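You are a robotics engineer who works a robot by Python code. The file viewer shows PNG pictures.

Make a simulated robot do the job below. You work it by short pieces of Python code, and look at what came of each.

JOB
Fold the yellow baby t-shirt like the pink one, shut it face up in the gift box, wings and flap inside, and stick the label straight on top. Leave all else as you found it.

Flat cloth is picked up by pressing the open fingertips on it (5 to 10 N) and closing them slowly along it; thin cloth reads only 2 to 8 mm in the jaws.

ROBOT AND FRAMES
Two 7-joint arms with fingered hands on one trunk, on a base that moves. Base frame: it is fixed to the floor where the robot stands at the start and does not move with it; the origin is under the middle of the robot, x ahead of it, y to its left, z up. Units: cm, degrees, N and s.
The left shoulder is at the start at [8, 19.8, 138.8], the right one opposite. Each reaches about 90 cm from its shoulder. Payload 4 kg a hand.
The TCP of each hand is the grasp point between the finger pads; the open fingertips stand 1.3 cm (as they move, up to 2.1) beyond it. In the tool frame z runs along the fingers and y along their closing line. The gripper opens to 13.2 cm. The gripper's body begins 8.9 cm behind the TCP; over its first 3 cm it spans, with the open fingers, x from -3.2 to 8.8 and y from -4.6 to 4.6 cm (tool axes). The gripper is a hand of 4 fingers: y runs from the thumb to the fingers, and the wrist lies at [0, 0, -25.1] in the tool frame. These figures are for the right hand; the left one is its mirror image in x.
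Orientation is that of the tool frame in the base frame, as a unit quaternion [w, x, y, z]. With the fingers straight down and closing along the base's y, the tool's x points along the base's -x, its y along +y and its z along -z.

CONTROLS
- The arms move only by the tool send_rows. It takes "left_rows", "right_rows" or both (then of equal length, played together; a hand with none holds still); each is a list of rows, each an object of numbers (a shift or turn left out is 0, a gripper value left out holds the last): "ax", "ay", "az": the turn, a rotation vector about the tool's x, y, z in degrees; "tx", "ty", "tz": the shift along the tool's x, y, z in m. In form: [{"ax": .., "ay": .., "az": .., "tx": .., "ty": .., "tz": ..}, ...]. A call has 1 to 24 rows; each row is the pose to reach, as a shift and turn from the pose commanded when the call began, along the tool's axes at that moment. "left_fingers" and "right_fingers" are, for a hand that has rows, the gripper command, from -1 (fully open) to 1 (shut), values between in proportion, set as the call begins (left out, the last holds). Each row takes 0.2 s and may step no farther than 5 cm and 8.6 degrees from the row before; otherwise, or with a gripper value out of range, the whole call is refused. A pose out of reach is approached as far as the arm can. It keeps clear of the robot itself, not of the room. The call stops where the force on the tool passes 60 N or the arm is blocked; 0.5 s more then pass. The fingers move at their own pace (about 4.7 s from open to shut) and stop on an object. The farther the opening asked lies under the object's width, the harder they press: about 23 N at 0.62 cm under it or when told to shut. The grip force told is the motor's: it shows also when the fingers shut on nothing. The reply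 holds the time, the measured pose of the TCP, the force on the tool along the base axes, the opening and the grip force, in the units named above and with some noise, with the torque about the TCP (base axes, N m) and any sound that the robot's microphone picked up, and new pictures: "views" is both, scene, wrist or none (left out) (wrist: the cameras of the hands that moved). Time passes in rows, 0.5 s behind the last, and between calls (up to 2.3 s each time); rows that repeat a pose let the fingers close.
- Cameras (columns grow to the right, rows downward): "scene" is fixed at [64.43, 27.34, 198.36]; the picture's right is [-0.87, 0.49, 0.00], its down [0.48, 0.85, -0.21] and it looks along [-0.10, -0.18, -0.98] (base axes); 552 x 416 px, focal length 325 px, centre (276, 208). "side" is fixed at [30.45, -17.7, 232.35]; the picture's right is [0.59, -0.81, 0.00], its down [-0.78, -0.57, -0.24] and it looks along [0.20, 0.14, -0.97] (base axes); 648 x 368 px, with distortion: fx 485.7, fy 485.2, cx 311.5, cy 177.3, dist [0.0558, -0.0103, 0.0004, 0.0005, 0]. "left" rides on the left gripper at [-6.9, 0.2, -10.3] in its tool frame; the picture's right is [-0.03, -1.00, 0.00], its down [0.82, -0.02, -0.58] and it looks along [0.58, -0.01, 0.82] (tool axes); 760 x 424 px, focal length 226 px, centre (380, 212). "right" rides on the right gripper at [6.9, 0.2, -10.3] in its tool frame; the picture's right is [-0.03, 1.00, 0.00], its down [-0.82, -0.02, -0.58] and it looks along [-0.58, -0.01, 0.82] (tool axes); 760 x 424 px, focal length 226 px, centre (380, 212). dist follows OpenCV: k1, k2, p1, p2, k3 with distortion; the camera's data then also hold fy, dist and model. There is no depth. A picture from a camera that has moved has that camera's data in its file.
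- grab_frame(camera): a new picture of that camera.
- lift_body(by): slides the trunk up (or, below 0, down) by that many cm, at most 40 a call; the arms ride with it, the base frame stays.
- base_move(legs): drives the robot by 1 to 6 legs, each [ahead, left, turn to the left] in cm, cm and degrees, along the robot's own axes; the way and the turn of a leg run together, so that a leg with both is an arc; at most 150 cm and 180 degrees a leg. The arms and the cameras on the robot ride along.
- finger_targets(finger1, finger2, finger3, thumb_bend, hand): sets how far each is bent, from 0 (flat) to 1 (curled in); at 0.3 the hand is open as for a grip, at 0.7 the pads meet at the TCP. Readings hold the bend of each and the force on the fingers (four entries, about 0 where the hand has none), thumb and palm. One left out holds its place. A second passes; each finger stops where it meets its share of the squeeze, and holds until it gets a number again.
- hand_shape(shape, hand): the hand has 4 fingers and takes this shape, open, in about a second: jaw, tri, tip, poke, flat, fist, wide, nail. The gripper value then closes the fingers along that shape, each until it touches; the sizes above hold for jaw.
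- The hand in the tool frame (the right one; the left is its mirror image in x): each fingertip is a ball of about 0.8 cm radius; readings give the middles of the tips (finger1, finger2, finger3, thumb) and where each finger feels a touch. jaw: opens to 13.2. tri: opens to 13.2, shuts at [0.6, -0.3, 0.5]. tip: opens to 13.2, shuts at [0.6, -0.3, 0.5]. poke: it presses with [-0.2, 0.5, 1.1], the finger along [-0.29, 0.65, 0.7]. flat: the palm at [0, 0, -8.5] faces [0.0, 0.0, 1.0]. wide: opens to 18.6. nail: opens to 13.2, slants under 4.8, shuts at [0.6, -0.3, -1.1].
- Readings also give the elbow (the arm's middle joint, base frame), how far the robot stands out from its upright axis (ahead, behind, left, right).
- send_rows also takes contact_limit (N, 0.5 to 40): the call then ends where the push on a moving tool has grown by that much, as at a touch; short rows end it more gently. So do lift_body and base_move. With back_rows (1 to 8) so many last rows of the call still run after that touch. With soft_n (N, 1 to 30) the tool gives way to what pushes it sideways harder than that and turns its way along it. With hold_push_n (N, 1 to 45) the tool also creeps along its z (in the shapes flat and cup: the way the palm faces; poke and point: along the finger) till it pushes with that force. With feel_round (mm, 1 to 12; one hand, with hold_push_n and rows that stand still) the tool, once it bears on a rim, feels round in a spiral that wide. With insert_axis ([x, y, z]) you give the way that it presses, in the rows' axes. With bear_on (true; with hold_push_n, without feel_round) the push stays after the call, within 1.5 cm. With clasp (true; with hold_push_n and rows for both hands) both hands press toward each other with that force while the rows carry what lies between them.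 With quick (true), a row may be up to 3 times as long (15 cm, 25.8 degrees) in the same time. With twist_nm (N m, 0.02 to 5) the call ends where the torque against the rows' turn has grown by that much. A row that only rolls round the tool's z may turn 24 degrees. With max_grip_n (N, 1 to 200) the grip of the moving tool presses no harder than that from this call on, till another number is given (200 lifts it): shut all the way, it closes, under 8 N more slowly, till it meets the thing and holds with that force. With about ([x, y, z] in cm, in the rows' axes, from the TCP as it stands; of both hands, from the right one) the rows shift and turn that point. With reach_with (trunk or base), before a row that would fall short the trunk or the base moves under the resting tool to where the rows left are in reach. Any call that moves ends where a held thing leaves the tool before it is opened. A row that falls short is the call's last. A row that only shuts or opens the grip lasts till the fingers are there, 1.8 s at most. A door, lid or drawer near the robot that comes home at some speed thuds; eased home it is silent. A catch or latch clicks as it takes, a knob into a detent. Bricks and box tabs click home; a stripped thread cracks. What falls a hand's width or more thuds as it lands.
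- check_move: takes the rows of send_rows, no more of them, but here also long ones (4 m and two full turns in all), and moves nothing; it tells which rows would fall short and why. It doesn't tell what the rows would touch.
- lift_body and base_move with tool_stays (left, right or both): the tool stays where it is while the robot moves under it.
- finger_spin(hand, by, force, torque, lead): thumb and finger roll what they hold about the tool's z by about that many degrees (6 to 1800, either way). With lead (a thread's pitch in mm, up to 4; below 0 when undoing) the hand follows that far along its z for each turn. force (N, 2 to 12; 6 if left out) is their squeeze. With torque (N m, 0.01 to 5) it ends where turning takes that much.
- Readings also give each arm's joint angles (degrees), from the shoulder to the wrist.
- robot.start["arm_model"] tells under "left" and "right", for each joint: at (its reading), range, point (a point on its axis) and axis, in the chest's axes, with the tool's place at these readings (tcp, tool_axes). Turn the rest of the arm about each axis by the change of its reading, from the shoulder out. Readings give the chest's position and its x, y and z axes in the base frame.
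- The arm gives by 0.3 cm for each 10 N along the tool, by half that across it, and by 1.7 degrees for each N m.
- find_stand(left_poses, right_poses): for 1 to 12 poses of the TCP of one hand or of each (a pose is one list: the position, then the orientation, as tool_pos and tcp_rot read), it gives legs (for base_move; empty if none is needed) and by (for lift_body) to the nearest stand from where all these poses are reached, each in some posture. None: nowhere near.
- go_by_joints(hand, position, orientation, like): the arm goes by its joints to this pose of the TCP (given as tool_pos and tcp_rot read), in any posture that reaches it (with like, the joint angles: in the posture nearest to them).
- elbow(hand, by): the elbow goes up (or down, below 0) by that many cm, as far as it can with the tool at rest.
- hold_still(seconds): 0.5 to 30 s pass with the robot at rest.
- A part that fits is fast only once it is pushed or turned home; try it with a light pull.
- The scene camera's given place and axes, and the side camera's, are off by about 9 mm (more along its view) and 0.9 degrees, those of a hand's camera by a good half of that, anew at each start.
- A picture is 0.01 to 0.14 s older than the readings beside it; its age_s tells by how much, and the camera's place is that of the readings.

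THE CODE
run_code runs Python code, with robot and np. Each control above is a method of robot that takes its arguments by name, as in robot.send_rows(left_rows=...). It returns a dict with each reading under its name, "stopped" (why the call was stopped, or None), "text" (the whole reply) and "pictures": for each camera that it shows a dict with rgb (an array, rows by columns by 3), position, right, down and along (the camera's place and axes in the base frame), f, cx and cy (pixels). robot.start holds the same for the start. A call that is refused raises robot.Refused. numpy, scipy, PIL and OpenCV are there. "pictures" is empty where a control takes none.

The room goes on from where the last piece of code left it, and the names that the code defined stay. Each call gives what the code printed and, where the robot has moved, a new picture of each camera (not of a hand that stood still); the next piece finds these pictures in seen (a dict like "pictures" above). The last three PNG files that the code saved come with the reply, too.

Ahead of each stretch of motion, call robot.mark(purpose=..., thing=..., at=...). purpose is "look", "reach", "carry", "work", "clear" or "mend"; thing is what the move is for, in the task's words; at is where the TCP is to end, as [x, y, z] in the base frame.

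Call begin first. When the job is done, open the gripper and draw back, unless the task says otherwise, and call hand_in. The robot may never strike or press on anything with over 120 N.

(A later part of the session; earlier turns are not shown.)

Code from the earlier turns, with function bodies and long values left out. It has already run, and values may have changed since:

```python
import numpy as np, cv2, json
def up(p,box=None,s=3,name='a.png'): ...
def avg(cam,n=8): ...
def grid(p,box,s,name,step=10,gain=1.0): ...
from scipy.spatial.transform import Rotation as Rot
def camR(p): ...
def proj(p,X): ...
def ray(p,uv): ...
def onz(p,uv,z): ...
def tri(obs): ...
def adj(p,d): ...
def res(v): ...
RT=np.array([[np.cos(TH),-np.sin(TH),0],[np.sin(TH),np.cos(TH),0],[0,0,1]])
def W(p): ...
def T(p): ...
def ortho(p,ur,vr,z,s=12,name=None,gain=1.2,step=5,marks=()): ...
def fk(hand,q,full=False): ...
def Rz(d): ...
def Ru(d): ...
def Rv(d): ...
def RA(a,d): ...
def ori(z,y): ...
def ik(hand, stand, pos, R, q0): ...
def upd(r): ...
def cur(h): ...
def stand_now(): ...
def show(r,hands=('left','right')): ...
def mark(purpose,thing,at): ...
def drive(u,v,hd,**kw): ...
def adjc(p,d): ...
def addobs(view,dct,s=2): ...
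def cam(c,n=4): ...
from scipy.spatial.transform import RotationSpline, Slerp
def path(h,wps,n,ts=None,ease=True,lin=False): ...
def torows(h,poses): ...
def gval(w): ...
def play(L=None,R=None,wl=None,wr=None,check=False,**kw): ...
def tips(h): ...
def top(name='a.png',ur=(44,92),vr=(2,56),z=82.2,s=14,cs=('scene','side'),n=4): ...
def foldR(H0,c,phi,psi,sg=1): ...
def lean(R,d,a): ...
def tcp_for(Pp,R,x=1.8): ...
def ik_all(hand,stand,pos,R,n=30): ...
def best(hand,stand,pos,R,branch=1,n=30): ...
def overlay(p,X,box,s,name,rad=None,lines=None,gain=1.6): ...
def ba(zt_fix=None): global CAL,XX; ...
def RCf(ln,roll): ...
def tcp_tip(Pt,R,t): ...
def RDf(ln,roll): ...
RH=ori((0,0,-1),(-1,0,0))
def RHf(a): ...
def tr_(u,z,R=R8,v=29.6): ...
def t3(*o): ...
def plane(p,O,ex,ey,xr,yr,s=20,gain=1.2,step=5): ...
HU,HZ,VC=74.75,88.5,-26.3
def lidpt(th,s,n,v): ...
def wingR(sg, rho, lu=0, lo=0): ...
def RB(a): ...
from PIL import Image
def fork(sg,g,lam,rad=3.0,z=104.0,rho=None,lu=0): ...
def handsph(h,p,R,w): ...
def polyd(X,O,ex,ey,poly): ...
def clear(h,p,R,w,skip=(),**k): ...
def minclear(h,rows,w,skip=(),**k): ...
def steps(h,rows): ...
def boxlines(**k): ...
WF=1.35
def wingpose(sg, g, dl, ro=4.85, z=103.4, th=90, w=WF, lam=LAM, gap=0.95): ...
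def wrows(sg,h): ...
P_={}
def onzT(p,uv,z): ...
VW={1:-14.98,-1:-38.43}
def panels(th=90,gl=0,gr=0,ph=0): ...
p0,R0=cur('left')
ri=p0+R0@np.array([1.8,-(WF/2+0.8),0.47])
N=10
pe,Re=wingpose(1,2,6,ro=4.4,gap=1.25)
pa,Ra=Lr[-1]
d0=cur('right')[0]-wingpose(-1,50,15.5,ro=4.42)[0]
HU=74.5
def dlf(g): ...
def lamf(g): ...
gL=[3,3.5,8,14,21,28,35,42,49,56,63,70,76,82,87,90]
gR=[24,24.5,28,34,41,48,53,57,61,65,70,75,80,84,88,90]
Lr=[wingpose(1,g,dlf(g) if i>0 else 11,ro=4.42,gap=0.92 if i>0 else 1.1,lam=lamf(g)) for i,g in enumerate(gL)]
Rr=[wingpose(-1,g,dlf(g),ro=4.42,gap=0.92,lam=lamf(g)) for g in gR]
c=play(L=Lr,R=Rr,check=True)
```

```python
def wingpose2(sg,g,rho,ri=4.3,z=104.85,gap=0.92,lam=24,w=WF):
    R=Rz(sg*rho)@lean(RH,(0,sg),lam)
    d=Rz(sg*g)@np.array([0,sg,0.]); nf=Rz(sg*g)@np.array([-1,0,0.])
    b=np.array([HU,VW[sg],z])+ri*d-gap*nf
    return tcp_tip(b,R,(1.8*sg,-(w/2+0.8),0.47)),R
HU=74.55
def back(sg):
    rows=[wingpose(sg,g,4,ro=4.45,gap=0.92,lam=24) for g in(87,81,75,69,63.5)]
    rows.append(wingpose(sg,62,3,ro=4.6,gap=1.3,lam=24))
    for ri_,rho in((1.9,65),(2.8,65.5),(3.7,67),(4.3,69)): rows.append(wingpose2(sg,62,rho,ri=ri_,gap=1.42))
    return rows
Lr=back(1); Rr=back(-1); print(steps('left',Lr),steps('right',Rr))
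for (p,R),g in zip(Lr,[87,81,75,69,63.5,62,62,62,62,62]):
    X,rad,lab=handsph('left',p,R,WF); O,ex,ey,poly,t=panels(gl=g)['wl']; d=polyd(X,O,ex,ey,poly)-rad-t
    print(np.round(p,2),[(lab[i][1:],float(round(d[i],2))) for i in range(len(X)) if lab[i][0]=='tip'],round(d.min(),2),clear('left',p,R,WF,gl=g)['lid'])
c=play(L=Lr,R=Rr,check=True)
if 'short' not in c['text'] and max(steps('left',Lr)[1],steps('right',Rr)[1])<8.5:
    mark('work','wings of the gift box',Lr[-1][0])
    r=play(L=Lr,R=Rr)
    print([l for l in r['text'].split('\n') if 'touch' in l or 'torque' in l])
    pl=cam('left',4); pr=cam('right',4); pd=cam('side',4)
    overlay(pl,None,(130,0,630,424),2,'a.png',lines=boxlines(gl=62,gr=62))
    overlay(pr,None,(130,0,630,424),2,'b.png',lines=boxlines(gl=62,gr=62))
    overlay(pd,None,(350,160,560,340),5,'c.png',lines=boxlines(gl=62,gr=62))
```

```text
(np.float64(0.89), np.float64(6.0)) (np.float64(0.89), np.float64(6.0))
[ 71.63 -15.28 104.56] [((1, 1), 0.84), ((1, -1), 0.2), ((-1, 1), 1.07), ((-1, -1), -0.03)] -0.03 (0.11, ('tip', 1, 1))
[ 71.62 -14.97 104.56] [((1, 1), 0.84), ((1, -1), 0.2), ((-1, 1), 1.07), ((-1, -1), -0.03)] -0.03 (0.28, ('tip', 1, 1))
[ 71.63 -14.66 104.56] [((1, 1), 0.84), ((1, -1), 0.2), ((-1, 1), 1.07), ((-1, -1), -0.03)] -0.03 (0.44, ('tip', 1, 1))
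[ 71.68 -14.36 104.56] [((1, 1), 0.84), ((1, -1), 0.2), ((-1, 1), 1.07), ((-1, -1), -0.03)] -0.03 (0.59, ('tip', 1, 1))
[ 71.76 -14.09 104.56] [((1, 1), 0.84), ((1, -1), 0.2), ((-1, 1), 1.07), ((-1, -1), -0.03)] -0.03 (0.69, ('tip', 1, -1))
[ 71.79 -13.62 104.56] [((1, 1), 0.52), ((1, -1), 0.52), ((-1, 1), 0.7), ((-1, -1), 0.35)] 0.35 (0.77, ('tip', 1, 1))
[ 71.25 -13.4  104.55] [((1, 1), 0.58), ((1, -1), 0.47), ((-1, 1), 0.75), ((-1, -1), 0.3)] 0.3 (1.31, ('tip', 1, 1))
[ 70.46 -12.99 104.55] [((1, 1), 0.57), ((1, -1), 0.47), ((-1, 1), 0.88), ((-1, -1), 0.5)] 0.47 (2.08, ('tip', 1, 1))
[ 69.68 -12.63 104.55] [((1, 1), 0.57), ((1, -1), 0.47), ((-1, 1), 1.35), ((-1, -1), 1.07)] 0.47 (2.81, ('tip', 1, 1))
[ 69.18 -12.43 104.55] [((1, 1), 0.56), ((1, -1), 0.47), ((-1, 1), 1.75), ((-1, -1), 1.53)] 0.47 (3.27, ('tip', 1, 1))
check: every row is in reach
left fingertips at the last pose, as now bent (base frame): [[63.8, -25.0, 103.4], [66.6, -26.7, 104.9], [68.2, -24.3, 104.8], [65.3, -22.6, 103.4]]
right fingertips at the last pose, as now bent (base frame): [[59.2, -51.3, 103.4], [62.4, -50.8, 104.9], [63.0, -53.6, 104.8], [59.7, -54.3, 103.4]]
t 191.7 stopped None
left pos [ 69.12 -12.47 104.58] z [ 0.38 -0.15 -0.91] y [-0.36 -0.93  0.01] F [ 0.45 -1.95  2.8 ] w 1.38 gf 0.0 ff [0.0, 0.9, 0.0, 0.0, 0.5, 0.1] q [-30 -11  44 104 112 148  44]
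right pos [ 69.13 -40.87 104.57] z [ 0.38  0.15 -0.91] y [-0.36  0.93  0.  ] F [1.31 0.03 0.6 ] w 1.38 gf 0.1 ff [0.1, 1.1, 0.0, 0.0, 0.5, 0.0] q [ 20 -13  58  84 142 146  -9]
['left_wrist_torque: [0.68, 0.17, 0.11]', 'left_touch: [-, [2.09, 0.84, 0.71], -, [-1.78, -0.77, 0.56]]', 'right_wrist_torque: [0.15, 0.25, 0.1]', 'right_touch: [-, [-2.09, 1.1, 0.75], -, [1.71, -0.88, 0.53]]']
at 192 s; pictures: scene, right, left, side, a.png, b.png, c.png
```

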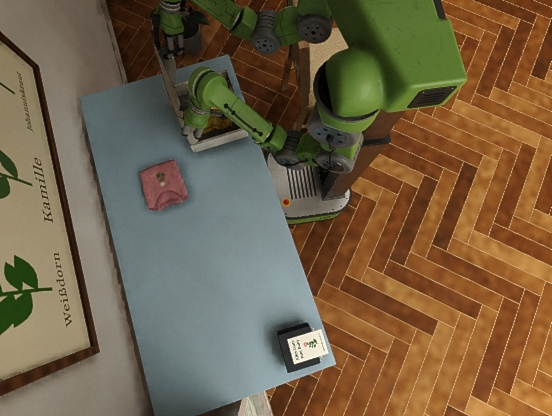

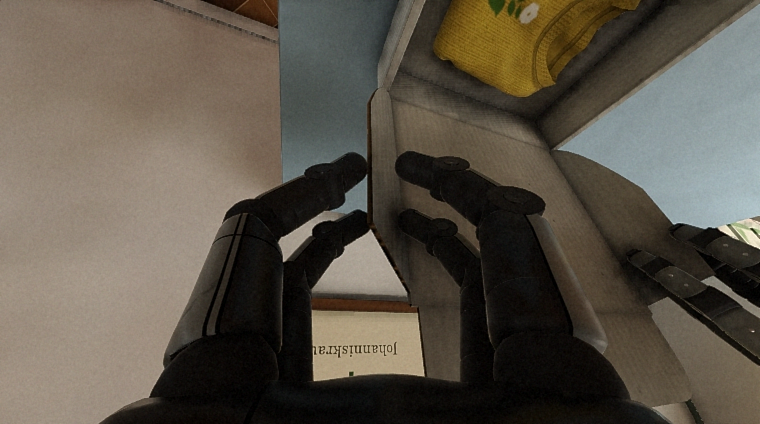

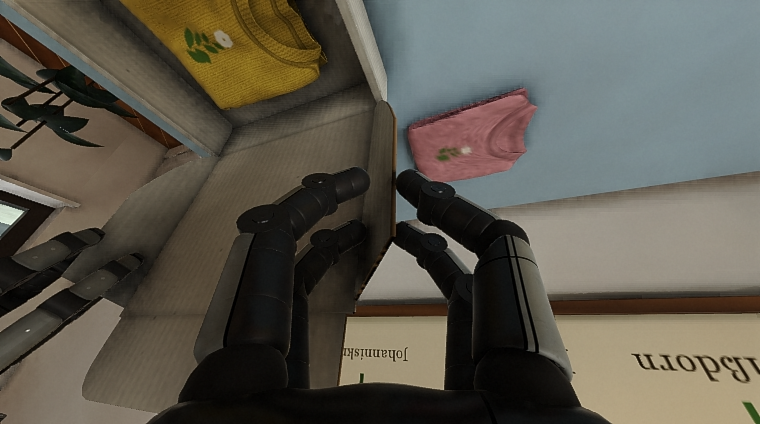

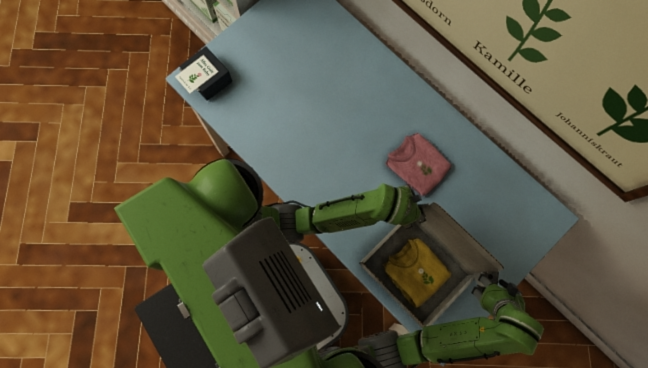

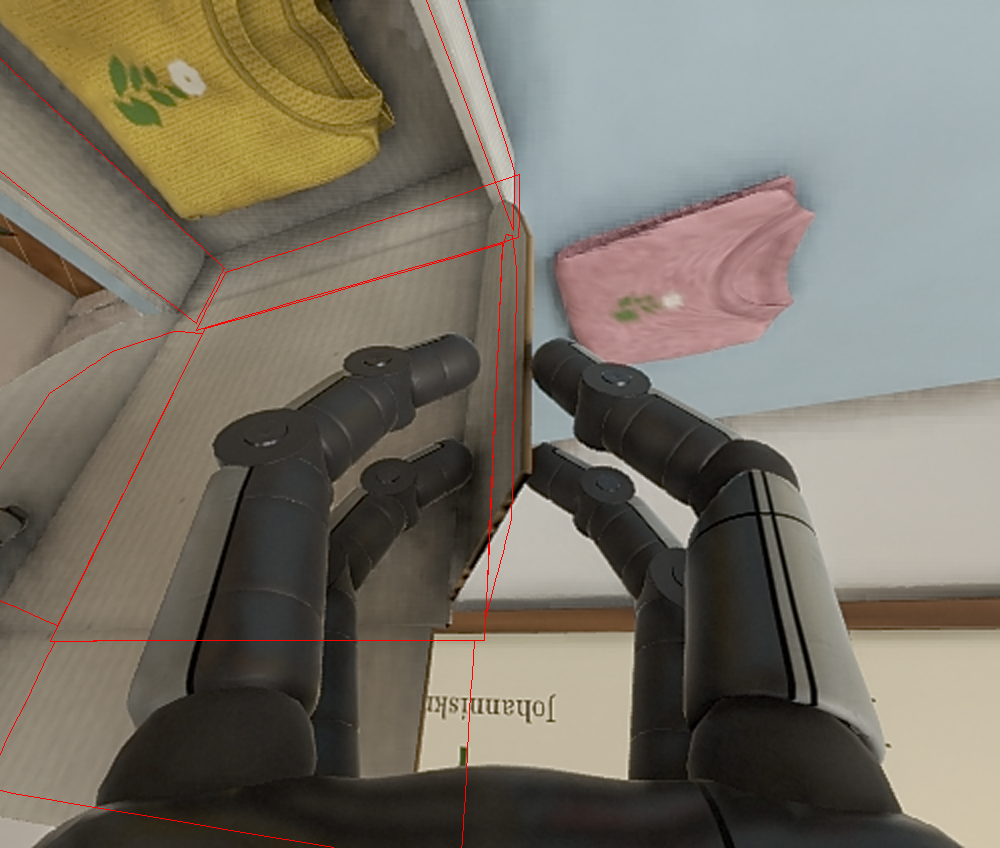

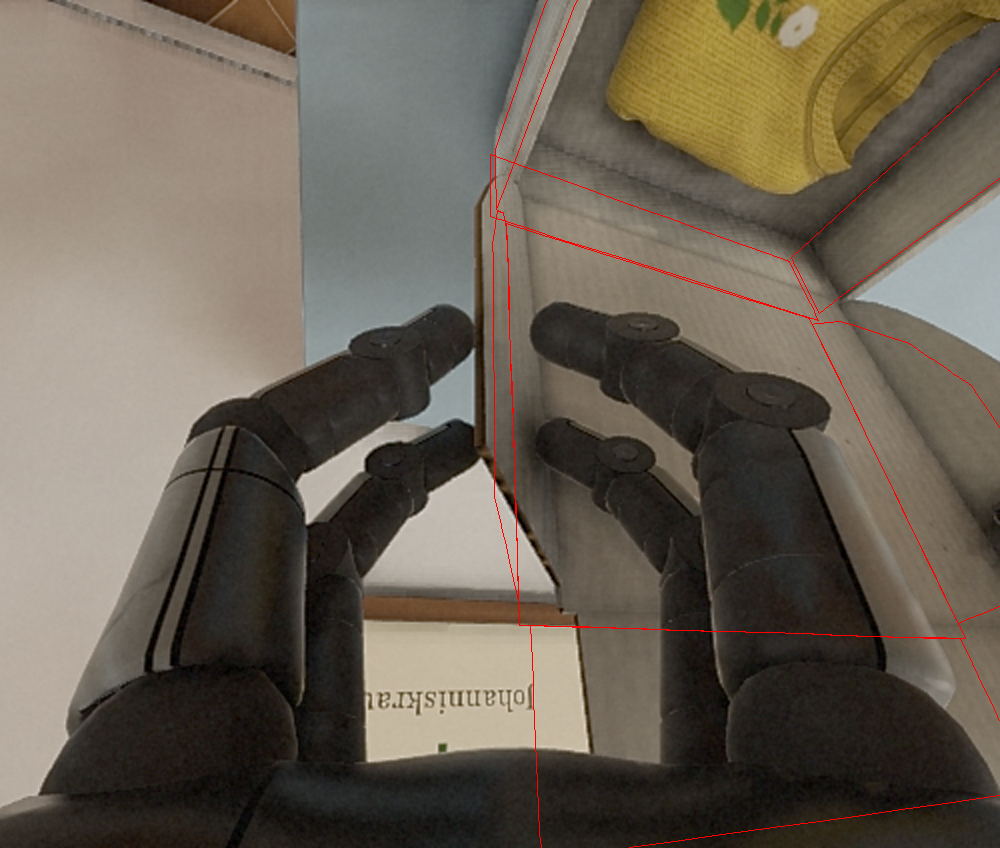

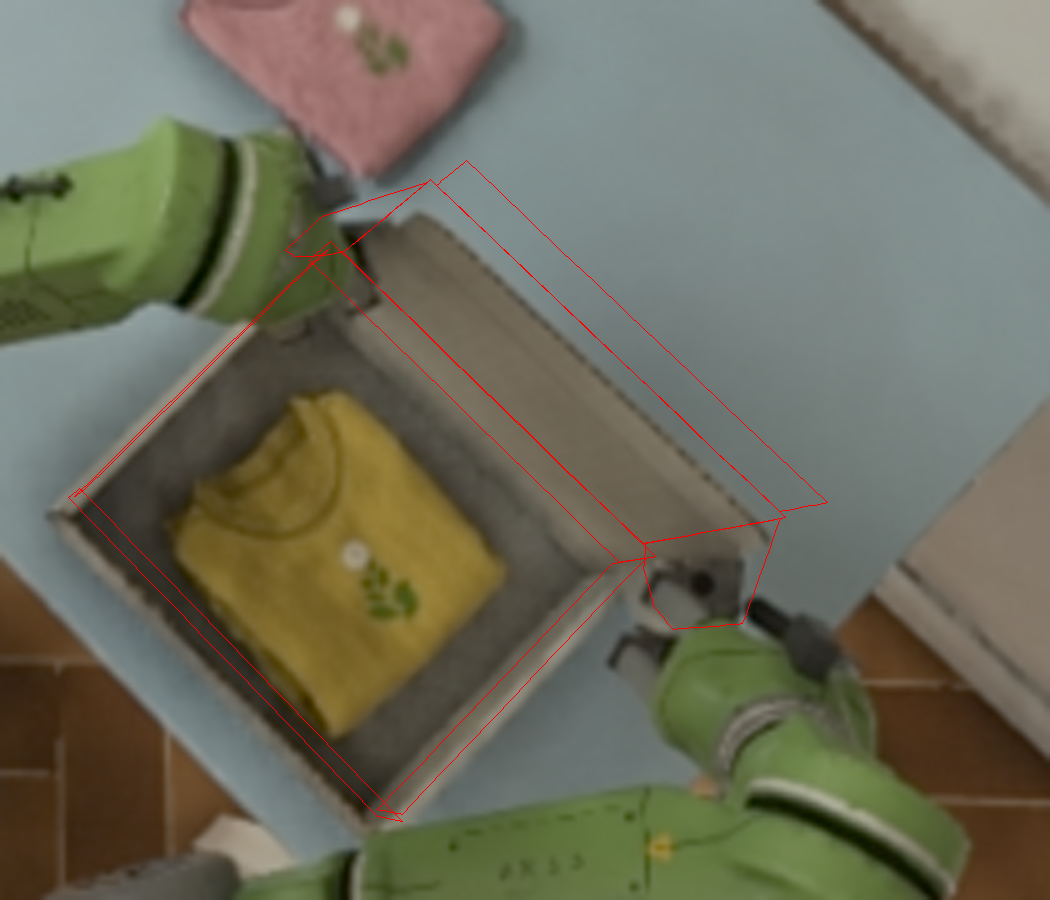

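```python
pl=cam('left',6); pr=cam('right',6); pd=cam('side',8); ps=cam('scene',8)
grid(pl,(320,80,440,340),4,'a1.png',gain=1.9); grid(pr,(340,70,460,330),4,'a2.png',gain=1.9)
Image.fromarray(np.hstack([np.array(Image.open('a1.png')),np.array(Image.open('a2.png'))])).save('a.png')
grid(pl,(60,120,260,424),3,'c1.png',gain=1.9); grid(pr,(510,110,710,414),3,'c2.png',gain=1.9)
Image.fromarray(np.hstack([np.array(Image.open('c1.png')),np.array(Image.open('c2.png'))])).save('c.png')
o=[ortho(p,(45,80),(-44,-8),88.5,20,gain=1.5) for p in(pd,ps)]
Image.fromarray(np.hstack(o)).save('b.png')
for n_ in('a.png','c.png','b.png'): Image.open(n_).save(n_)
```

```text
at 192 s; pictures: a.png, c.png, b.png
```

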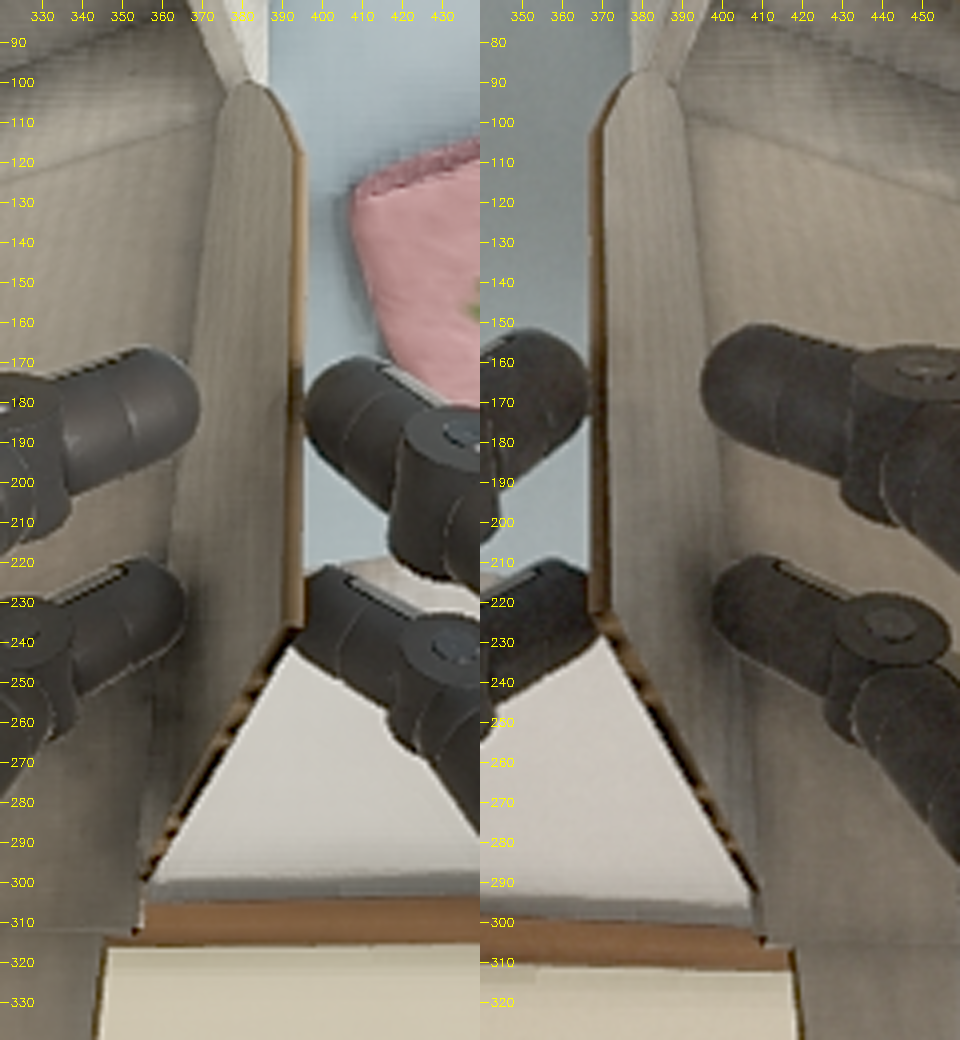

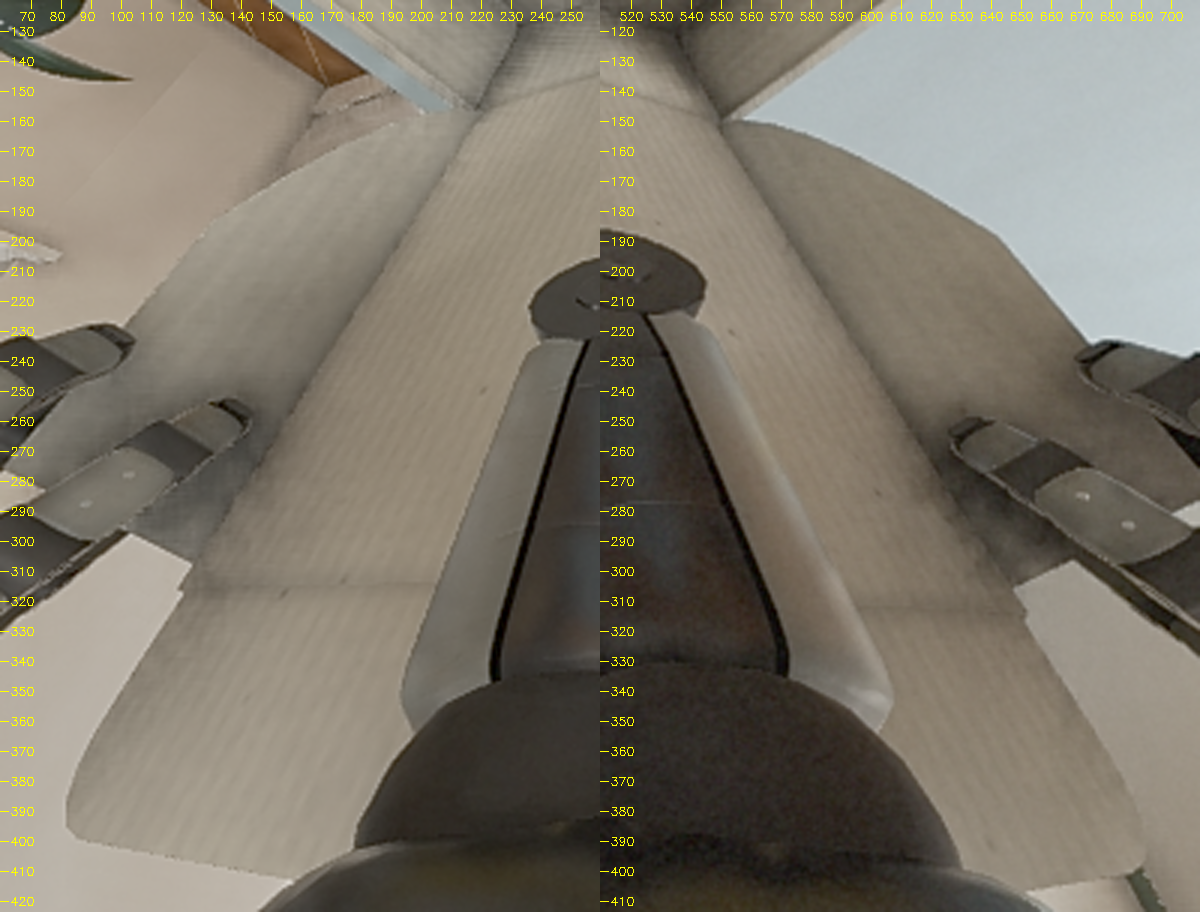

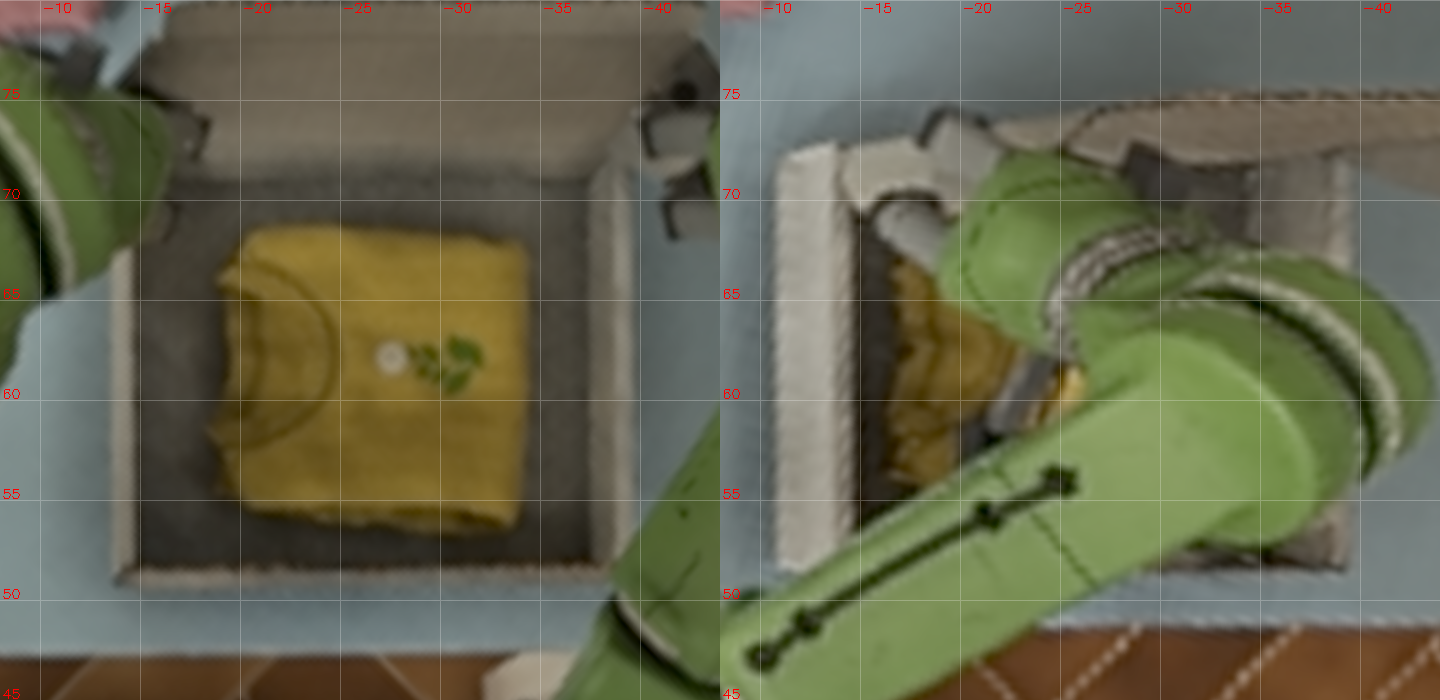

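```python
o=0.5
for nm,a,b in [('Ltop',(354.5,312),(651.7,315.3)),('Lroot',(355.5,299.5),(647.7,304.5)),('Rtop',(118.5,316),(409.5,304.5)),('Rroot',(123.3,307),(409.3,292)),('Lh',(374.5,110),(550,148.5)),('Rh',(217.5,157),(390,99)),('Lw_low',(393,117.5),(642,188)),('Rw_low',(128.5,197),(370,103))]:
    P_[nm]=t3((pl,np.array(a)+o),(pr,np.array(b)+o)); print(nm,P_[nm])
for z in(106.5,107,107.5): print(z,onzT(pl,(393.5,236),z),onzT(pr,(369,222),z))
for h,t in(('left',[2.09, 0.84, 0.71]),('left',[-1.78, -0.77, 0.56]),('right',[-2.09, 1.1, 0.75]),('right',[1.71, -0.88, 0.53])):
    p,R=cur(h); print(h,p+R@np.array(t))
# hinge line and back floor edge
print('hinge',onzT(pl,(320,122),88.65),onzT(pl,(370,110.5),88.65),onzT(pr,(395,100),88.65),onzT(pr,(458,120),88.65))
```

```text
Ltop (array([ 71.63, -14.94, 109.43]), [np.float64(0.7), np.float64(0.5)])
Lroot (array([ 71.52, -14.89, 108.66]), [np.float64(1.0), np.float64(0.7)])
Rtop (array([ 71.63, -38.39, 109.45]), [np.float64(0.2), np.float64(0.3)])
Rroot (array([ 71.59, -38.35, 108.74]), [np.float64(0.3), np.float64(0.4)])
Lh (array([ 72.42, -15.04,  88.85]), [np.float64(2.5), np.float64(2.1)])
Rh (array([ 72.47, -38.41,  89.13]), [np.float64(0.4), np.float64(0.5)])
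Lw_low (array([ 68.18, -11.58,  97.41]), [np.float64(0.8), np.float64(0.6)])
Rw_low (array([ 68.26, -41.93,  97.81]), [np.float64(1.4), np.float64(2.2)])
106.5 [ 68.13 -11.51 106.5 ] [ 68.19 -41.89 106.5 ]
107 [ 67.11 -11.2  107.  ] [ 67.29 -42.17 107.  ]
107.5 [ 66.08 -10.89 107.5 ] [ 66.38 -42.45 107.5 ]
left [ 70.86 -14.05 104.78]
left [ 68.09 -11.25 103.34]
right [ 70.79 -39.05 104.74]
right [ 68.2  -42.18 103.38]
hinge [ 72.27 -21.77  88.65] [ 72.74 -15.62  88.65] [ 72.74 -37.71  88.65] [ 72.6  -29.69  88.65]
at 192 s; pictures: none, as the robot has not moved
```

```python
VW={1:-14.92,-1:-38.38}; HU=72.75; TH=87.4
def lidax(th):
    t=np.radians(th); return np.array([-np.cos(t),0,np.sin(t)]),np.array([-np.sin(t),0,-np.cos(t)])
_pan=panels
def panels(th=None,gl=44,gr=44,ph=0):
    P=_pan(TH if th is None else th,gl,gr,ph)
    for k in('wl','wr'):
        a=P[k]; P[k]=(a[0],a[1],a[2],[(0.4,0),(2,1.9),(4.5,3.6),(9,5.25),(18.1,5.25),(20.25,0)],0.12)
    return P
def flappose(ph,al,rad=4.1,off=0.0,v=-24.5,th=None,tip=(0,0,0.47)):
    th=TH if th is None else th
    s,n=lidax(th); C=np.array([HU,v,HZ])+21*s; d,nf=lidax(th-ph); R=lean(RH,(-1,0),al)
    return tcp_tip(C+rad*d-off*nf,R,tip),R
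def pushpose(sg,g,th,rho,lam=20,w=8,s_=16.8,rad=4.0,gap=0.92,lu=0,du=0):
    s,n=lidax(th); ev=np.array([0,sg,0.]); G=np.radians(g)
    d=ev*np.cos(G)+n*np.sin(G); no=ev*np.sin(G)-n*np.cos(G)
    b=np.array([HU+du,VW[sg],HZ])+s_*s+rad*d+gap*no
    R=lean(Rz(sg*rho)@lean(RH,(0,sg),lam),(1,0),lu)
    return tcp_tip(b,R,(1.8*sg,w/2+0.8,0.47)),R
st=stand_now(); print(st)
for ph,al in((0,30),(0,40),(40,45),(80,55),(115,60)):
    p,R=flappose(ph,al); print('flap',ph,al,np.round(p,1),best('left',st,p,R))
for g,th,rho in((44,87,0),(70,87,6),(93,87,12),(93,60,12),(93,40,12),(93,21,12)):
    for h,sg in(('left',1),('right',-1)):
        p,R=pushpose(sg,g,th,rho); X,rad,lab=handsph(h,p,R,8); P=panels(th,g,g,57); k='wl' if sg>0 else 'wr'; d=polyd(X,*P[k][:4])-rad-0.12
        i=np.argsort(d)[:3]; o=clear(h,p,R,8,(k,),th=th,gl=g,gr=g,ph=57)
        print(h,g,th,np.round(p,1),best(h,st,p,R),[(lab[j],float(round(d[j],2))) for j in i],min(o.items(),key=lambda x:x[1][0]))
```

```text
(np.float64(23.515679259491236), np.float64(-5.726231654826193), np.float64(-5028.101222989982), np.float64(136.95))
flap 0 30 [ 71.4 -24.5 114. ] (35, array([-63,  22,  57,  45, 110, 129,  -5]), array([ 42.,  -3., 122.]), array([ 59., -24., 136.]))
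flap 0 40 [ 71.3 -24.5 113.9] (40, array([-67,  18,  49,  60, 105, 124,  -1]), array([ 40.,  -3., 118.]), array([ 55., -24., 133.]))
flap 40 45 [ 68.7 -24.5 112.8] (36, array([-71,  23,  24,  85,  96, 128,  -5]), array([ 38.,  -3., 113.]), array([ 51., -24., 131.]))
flap 80 55 [ 67.3 -24.5 110.3] (31, array([-76,  23,   7,  98,  94, 115,   7]), array([ 35.,  -1., 109.]), array([ 47., -24., 125.]))
flap 115 60 [ 67.8 -24.5 107.8] (30, array([-77,  19,   7,  95,  95, 105,  18]), array([ 34.,   1., 108.]), array([ 46., -24., 120.]))
left 44 87 [ 74.6  -9.6 105. ] (20, array([-31,  16,  49,  53, 144, 143, -29]), array([ 48.,   8., 117.]), array([ 75.,  -1., 129.])) [(('fin', 1, 1), -0.05), (('fin', 1, 1), -0.03), (('tip', 1, 1), -0.0)] ('lid', (3.15, ('tip', 1, 1)))
right 44 87 [ 74.6 -43.7 105. ] (8, array([ 48,   6,  87,  12, 132, 155, -96]), array([ 50., -34., 125.]), array([ 75., -52., 129.])) [(('fin', -1, 1), -0.05), (('fin', -1, 1), -0.03), (('tip', -1, 1), 0.0)] ('lid', (3.15, ('tip', -1, 1)))
left 70 87 [ 73.  -10.3 104.9] (20, array([-33,  11,  53,  56, 144, 142, -20]), array([ 46.,   8., 116.]), array([ 72.,  -2., 129.])) [(('tip', 1, 1), -0.0), (('fin', 1, 1), 0.08), (('fin', 1, 1), 0.17)] ('lid', (3.15, ('tip', 1, 1)))
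right 70 87 [ 73.  -43.  104.9] (4, array([ 49,  -3,  91,  19, 131, 157, -92]), array([ 48., -33., 123.]), array([ 72., -51., 129.])) [(('tip', -1, 1), 0.0), (('fin', -1, 1), 0.08), (('fin', -1, 1), 0.17)] ('lid', (3.15, ('tip', -1, 1)))
left 93 87 [ 72.1 -11.4 104.9] (21, array([-35,  10,  49,  63, 142, 143, -13]), array([ 45.,   8., 115.]), array([ 70.,  -3., 129.])) [(('tip', 1, 1), 0.0), (('fin', 1, 1), 0.17), (('fin', 1, 1), 0.33)] ('flap', (2.1, ('prox', 1, 1)))
right 93 87 [ 72.1 -41.9 104.9] (2, array([ 49, -10,  91,  29, 128, 162, -89]), array([ 47., -32., 121.]), array([ 70., -50., 128.])) [(('tip', -1, 1), -0.0), (('fin', -1, 1), 0.17), (('fin', -1, 1), 0.33)] ('flap', (2.1, ('prox', -1, 1)))
left 93 60 [ 65.2 -11.4 100.9] (22, array([-39,  -5,  49,  79, 142, 141,  -9]), array([ 39.,   9., 111.]), array([ 63.,  -3., 124.])) [(('tip', 1, 1), -0.0), (('fin', 1, 1), 0.15), (('fin', 1, 1), 0.3)] ('flap', (1.6, ('fin', 1, 1)))
right 93 60 [ 65.2 -41.9 100.9] (0, array([ 56, -29,  95,  41, 129, 160, -95]), array([ 42., -29., 119.]), array([ 63., -50., 124.])) [(('tip', -1, 1), -0.0), (('fin', -1, 1), 0.15), (('fin', -1, 1), 0.3)] ('flap', (1.6, ('fin', -1, 1)))
left 93 40 [ 61.6 -11.4  96. ] (23, array([-41,   1,  20, 102, 141, 141,  -6]), array([ 36.,  10., 106.]), array([ 60.,  -3., 120.])) [(('tip', 1, 1), -0.0), (('fin', 1, 1), 0.13), (('fin', 1, 1), 0.27)] ('lid', (1.34, ('prox', 1, 1)))
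right 93 40 [ 61.6 -41.9  96. ] (8, array([ 60, -35,  87,  52, 133, 154, -95]), array([ 39., -28., 116.]), array([ 60., -50., 120.])) [(('tip', -1, 1), -0.0), (('fin', -1, 1), 0.13), (('fin', -1, 1), 0.27)] ('lid', (1.34, ('prox', -1, 1)))
left 93 21 [ 59.9 -11.4  90.6] (15, array([-42,  10,  -9, 115, 149, 128,   2]), array([ 33.,  12., 104.]), array([ 58.,  -3., 114.])) [(('tip', 1, 1), -0.0), (('fin', 1, 1), 0.12), (('fin', 1, 1), 0.25)] ('lid', (0.84, ('fin', 1, 1)))
right 93 21 [ 59.9 -41.9  90.6] (19, array([ 62, -33,  74,  59, 139, 145, -91]), array([ 38., -27., 113.]), array([ 58., -50., 114.])) [(('tip', -1, 1), -0.0), (('fin', -1, 1), 0.12), (('fin', -1, 1), 0.25)] ('lid', (0.84, ('fin', -1, 1)))
at 192 s; pictures: none, as the robot has not moved
```

```python
TH=np.arctan2(RT[1,0],RT[0,0]); print(np.degrees(TH))
TL=87.4
def panels(th=None,gl=44,gr=44,ph=0):
    P=_pan(TL if th is None else th,gl,gr,ph)
    for k in('wl','wr'):
        a=P[k]; P[k]=(a[0],a[1],a[2],[(0.4,0),(2,1.9),(4.5,3.6),(9,5.25),(18.1,5.25),(20.25,0)],0.12)
    return P
def flappose(ph,al,rad=4.1,off=0.0,v=-24.5,th=None,tip=(0,0,0.47)):
    th=TL if th is None else th
    s,n=lidax(th); C=np.array([HU,v,HZ])+21*s; d,nf=lidax(th-ph); R=lean(RH,(-1,0),al)
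    return tcp_tip(C+rad*d-off*nf,R,tip),R
st=stand_now(); print(st)
for ph,al in((0,30),(0,40),(40,45),(80,55),(115,60)):
    p,R=flappose(ph,al); print('flap',ph,al,np.round(p,1),best('left',st,p,R))
for g,th,rho in((44,87,0),(70,87,6),(93,87,12),(93,60,12),(93,40,12),(93,21,12)):
    for h,sg in(('left',1),('right',-1)):
        p,R=pushpose(sg,g,th,rho)
        print(h,g,th,np.round(p,1),best(h,st,p,R))
```

```text
-10.200000000000001
(np.float64(23.515679259491236), np.float64(-5.726231654826193), np.float64(-10.250093546585717), np.float64(136.95))
flap 0 30 [ 71.4 -24.5 114. ] (21, array([-47,   4,  70,  56,  98, 143, -13]), array([ 45.,  -3., 119.]), array([ 59., -24., 136.]))
flap 0 40 [ 71.3 -24.5 113.9] (29, array([-51,   1,  62,  69,  94, 135,  -7]), array([ 43.,  -2., 116.]), array([ 55., -24., 133.]))
flap 40 45 [ 68.7 -24.5 112.8] (33, array([-56,  -5,  62,  73,  91, 130,  -1]), array([ 41.,  -1., 114.]), array([ 51., -24., 131.]))
flap 80 55 [ 67.3 -24.5 110.3] (44, array([-62,  -8,  49,  83,  88, 120,  11]), array([ 38.,   1., 110.]), array([ 47., -24., 125.]))
flap 115 60 [ 67.8 -24.5 107.8] (44, array([-63,   4,  20, 100,  86, 115,  14]), array([ 38.,   2., 106.]), array([ 46., -24., 120.]))
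left 44 87 [ 74.6  -9.6 105. ] (17, array([ -8, -10,  74,  56, 141, 147, -32]), array([ 48.,   8., 116.]), array([ 75.,  -1., 129.]))
right 44 87 [ 74.6 -43.7 105. ] (13, array([ 19,  21,  66,  18, 136, 151, -85]), array([ 48., -38., 124.]), array([ 75., -52., 129.]))
left 70 87 [ 73.  -10.3 104.9] (18, array([-10, -14,  74,  62, 141, 146, -23]), array([ 46.,   8., 115.]), array([ 72.,  -2., 129.]))
right 70 87 [ 73.  -43.  104.9] (14, array([ 19,  13,  74,  20, 138, 150, -78]), array([ 46., -37., 123.]), array([ 72., -52., 129.]))
left 93 87 [ 72.1 -11.4 104.9] (21, array([-13, -17,  74,  66, 141, 143, -13]), array([ 45.,   8., 115.]), array([ 70.,  -3., 129.]))
right 93 87 [ 72.1 -41.9 104.9] (14, array([ 19,   6,  78,  25, 139, 150, -71]), array([ 44., -36., 122.]), array([ 70., -50., 129.]))
left 93 60 [ 65.2 -11.4 100.9] (22, array([-18, -29,  66,  86, 142, 140,  -7]), array([ 39.,  10., 111.]), array([ 63.,  -3., 124.]))
right 93 60 [ 65.2 -41.9 100.9] (9, array([ 23, -14,  82,  41, 135, 155, -80]), array([ 38., -34., 118.]), array([ 63., -50., 124.]))
left 93 40 [ 61.6 -11.4  96. ] (23, array([-21, -19,  32, 110, 141, 141,  -4]), array([ 36.,  11., 106.]), array([ 60.,  -3., 120.]))
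right 93 40 [ 61.6 -41.9  96. ] (16, array([ 26, -22,  78,  50, 139, 148, -78]), array([ 35., -32., 115.]), array([ 60., -50., 120.]))
left 93 21 [ 59.9 -11.4  90.6] (16, array([-23,  -3,  -9, 130, 148, 130,   4]), array([ 34.,  13., 103.]), array([ 58.,  -3., 114.]))
right 93 21 [ 59.9 -41.9  90.6] (20, array([ 28, -20,  62,  61, 143, 144, -77]), array([ 34., -31., 111.]), array([ 58., -50., 114.]))
at 192 s; pictures: none, as the robot has not moved
```

```python
def sweep(h,rows,w0,w1,skip=(),verbose=True,**k):
    out=[]
    for i,(p,R) in enumerate(rows):
        w=w0+np.sign(w1-w0)*min(abs(w1-w0),2.8*0.2*(i+1)); o=clear(h,p,R,w,skip,**k); m=min(o.items(),key=lambda x:x[1][0]); out.append((i,m[0],m[1][0],m[1][1]))
    if verbose: print(h,[(i,a,b) for i,a,b,_ in out])
    return out
def forkc(sg,rho,rad,z,g=44,lam=24,off=0):
    R=Rz(sg*rho)@lean(RH,(0,sg),lam); d=Rz(sg*g)@np.array([0,sg,0.]); nf=Rz(sg*g)@np.array([-1,0,0.])
    return tcp_tip(np.array([72.0,VW[sg],z])+rad*d+off*nf,R,(0,0,0.47)),R
VF=-23.0
pF,RF=flappose(0,35,v=VF)
Lw=[forkc(1,58,3.9,104.7),forkc(1,47,3.8,108.3,lam=22),(np.array([70.3,-12.4,113.2]),lean(Rz(26)@lean(RH,(0,1),12),(-1,0),16)),(np.array([71.3,-16.0,116.3]),lean(Rz(5)@lean(RH,(0,1),3),(-1,0),31)),(np.array([pF[0],-20.6,115.9]),RF),(pF,RF)]
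Lr=path('left',Lw,22,ts=[0.12,0.28,0.48,0.68,0.85,1])
pW,RW=pushpose(-1,44,TL,0,gap=2.2)
Rw=[forkc(-1,58,3.9,104.3),forkc(-1,48,7.2,104.8),(np.array([69.3,-46.3,105.0]),Rz(-28)@lean(RH,(0,-1),22)),(np.array([73.3,-46.3,105.0]),Rz(-8)@lean(RH,(0,-1),20)),(pW,RW)]
Rr=path('right',Rw,22,ts=[0.12,0.32,0.56,0.8,1])
print(steps('left',Lr),steps('right',Rr),pW)
sweep('left',Lr,1.38,2.2); sweep('right',Rr,1.38,8);
c=play(L=Lr,R=Rr,check=True)
```

```text
(np.float64(1.48), np.float64(8.33)) (np.float64(1.07), np.float64(5.49)) [ 75.59 -44.64 105.05]
left [(0, 'wl', 0.08), (1, 'wl', 0.39), (2, 'wl', 0.47), (3, 'wl', 0.54), (4, 'wl', 0.62), (5, 'wl', 0.71), (6, 'wl', 1.05), (7, 'flap', 1.63), (8, 'flap', 1.55), (9, 'flap', 1.41), (10, 'flap', 1.18), (11, 'flap', 0.73), (12, 'flap', 0.77), (13, 'flap', 0.61), (14, 'flap', 0.53), (15, 'flap', 0.52), (16, 'flap', 0.54), (17, 'flap', 0.58), (18, 'flap', 0.6), (19, 'flap', 0.62), (20, 'flap', 0.64), (21, 'flap', 0.65)]
right [(0, 'wr', 0.06), (1, 'wr', 0.48), (2, 'wr', 0.87), (3, 'wr', 1.26), (4, 'wr', 1.7), (5, 'wr', 2.14), (6, 'wr', 2.48), (7, 'wr', 2.61), (8, 'wr', 2.54), (9, 'wr', 2.3), (10, 'wr', 1.95), (11, 'wr', 1.54), (12, 'wr', 1.06), (13, 'wr', 0.77), (14, 'wr', 0.69), (15, 'wr', 0.73), (16, 'wr', 0.83), (17, 'wr', 0.94), (18, 'wr', 1.03), (19, 'wr', 1.08), (20, 'wr', 1.15), (21, 'wr', 1.22)]
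check: every row is in reach
left fingertips at the last pose, as now bent (base frame): [[65.6, -33.3, 112.7], [64.9, -36.9, 112.5], [67.3, -37.3, 114.3], [68.0, -33.8, 114.4]]
right fingertips at the last pose, as now bent (base frame): [[64.8, -58.6, 104.0], [65.3, -55.2, 105.1], [68.4, -55.8, 105.2], [67.8, -59.1, 104.0]]
at 192 s; pictures: scene, side
```

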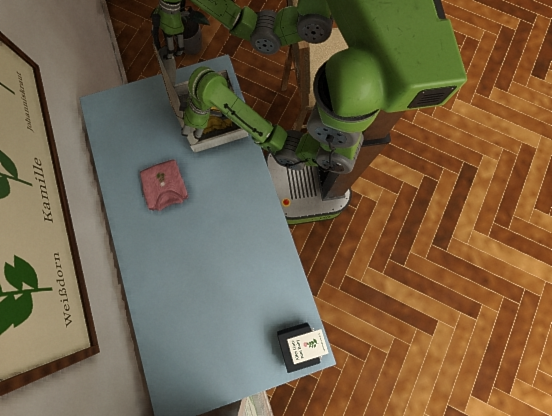

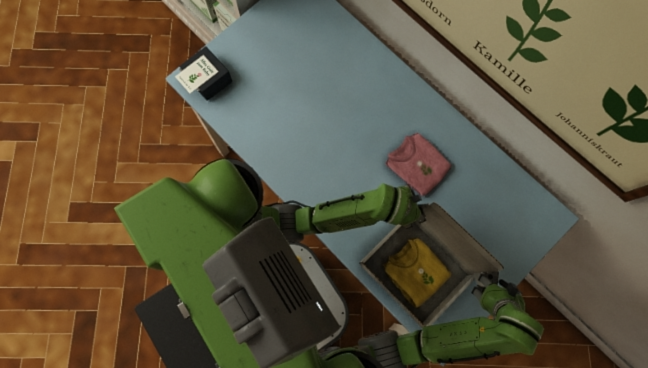

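```python
preF=np.array([71.7,-12.8,116.2]); RpF=lean(Rz(3)@lean(RH,(0,1),3),(-1,0),32)
Lw=[forkc(1,56,3.85,104.65),forkc(1,46,3.8,108.3,lam=22),(np.array([70.2,-11.9,112.8]),lean(Rz(25)@lean(RH,(0,1),12),(-1,0),16)),(preF,RpF)]
Lr=path('left',Lw,19,ts=[0.2,0.42,0.7,1])
pW,RW=pushpose(-1,44,TL,0,gap=2.6)
Rw=[forkc(-1,56,3.85,104.3),forkc(-1,47,7.2,104.8),(np.array([69.5,-46.6,105.0]),Rz(-28)@lean(RH,(0,-1),22)),(np.array([73.6,-46.7,105.0]),Rz(-8)@lean(RH,(0,-1),20)),(pW,RW)]
Rr=path('right',Rw,19,ts=[0.2,0.4,0.62,0.82,1])
print(steps('left',Lr),steps('right',Rr),pW)
sweep('left',Lr,1.38,2.6); sweep('right',Rr,1.38,8);
c=play(L=Lr,R=Rr,check=True)
if 'short' not in c['text'] and max(steps('left',Lr)[1],steps('right',Rr)[1])<8.55:
    mark('reach','flap of the gift box',preF)
    r=play(L=Lr,R=Rr,wl=2.6,wr=8)
    pl=cam('left',4); pr=cam('right',4); pd=cam('side',4)
    overlay(pl,None,(130,0,630,424),2,'a.png',lines=boxlines())
    overlay(pr,None,(130,0,630,424),2,'b.png',lines=boxlines())
    overlay(pd,None,(350,160,560,340),5,'c.png',lines=boxlines())
```

```text
(np.float64(1.21), np.float64(6.36)) (np.float64(1.43), np.float64(7.04)) [ 75.88 -44.92 105.07]
left [(0, 'wl', 0.04), (1, 'wl', 0.45), (2, 'wl', 0.66), (3, 'wl', 0.74), (4, 'wl', 0.8), (5, 'wl', 0.87), (6, 'wl', 0.94), (7, 'wl', 1.14), (8, 'wl', 1.69), (9, 'flap', 1.84), (10, 'flap', 1.82), (11, 'flap', 1.76), (12, 'flap', 1.65), (13, 'flap', 1.48), (14, 'flap', 1.27), (15, 'flap', 1.06), (16, 'flap', 0.85), (17, 'flap', 0.67), (18, 'flap', 0.53)]
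right [(0, 'wr', 0.0), (1, 'wr', 0.39), (2, 'wr', 0.81), (3, 'wr', 1.17), (4, 'wr', 1.63), (5, 'wr', 2.16), (6, 'wr', 2.43), (7, 'wr', 2.69), (8, 'wr', 2.43), (9, 'wr', 1.94), (10, 'wr', 1.41), (11, 'wr', 1.03), (12, 'wr', 0.91), (13, 'wr', 1.1), (14, 'wr', 1.33), (15, 'wr', 1.47), (16, 'wr', 1.53), (17, 'wr', 1.57), (18, 'wr', 1.62)]
check: every row is in reach
left fingertips at the last pose, as now bent (base frame): [[67.6, -23.5, 114.9], [67.0, -27.0, 115.0], [69.5, -27.3, 116.6], [70.2, -23.7, 116.4]]
right fingertips at the last pose, as now bent (base frame): [[65.0, -58.9, 104.0], [65.5, -55.5, 105.1], [68.6, -56.1, 105.2], [68.0, -59.5, 104.0]]
t 195.8 stopped None
left pos [ 71.77 -12.79 116.16] z [ 0.53 -0.04 -0.85] y [-0.85 -0.05 -0.53] F [ 0.17 -1.49  0.2 ] w 2.65 gf 0.0 ff [0.0, 0.0, 0.1, 0.0, 0.1, 0.0] q [-35 -22  86  74 102 144 -21]
right pos [ 75.97 -44.93 105.08] z [ 0.    0.34 -0.94] y [-1.  0.  0.] F [ 0.59 -1.01  0.  ] w 7.97 gf 0.2 ff [0.1, 0.1, 0.0, 0.0, 0.0, 0.0] q [ 19  27  57  22 136 152 -86]
at 196 s; pictures: scene, right, left, side, a.png, b.png, c.png
```

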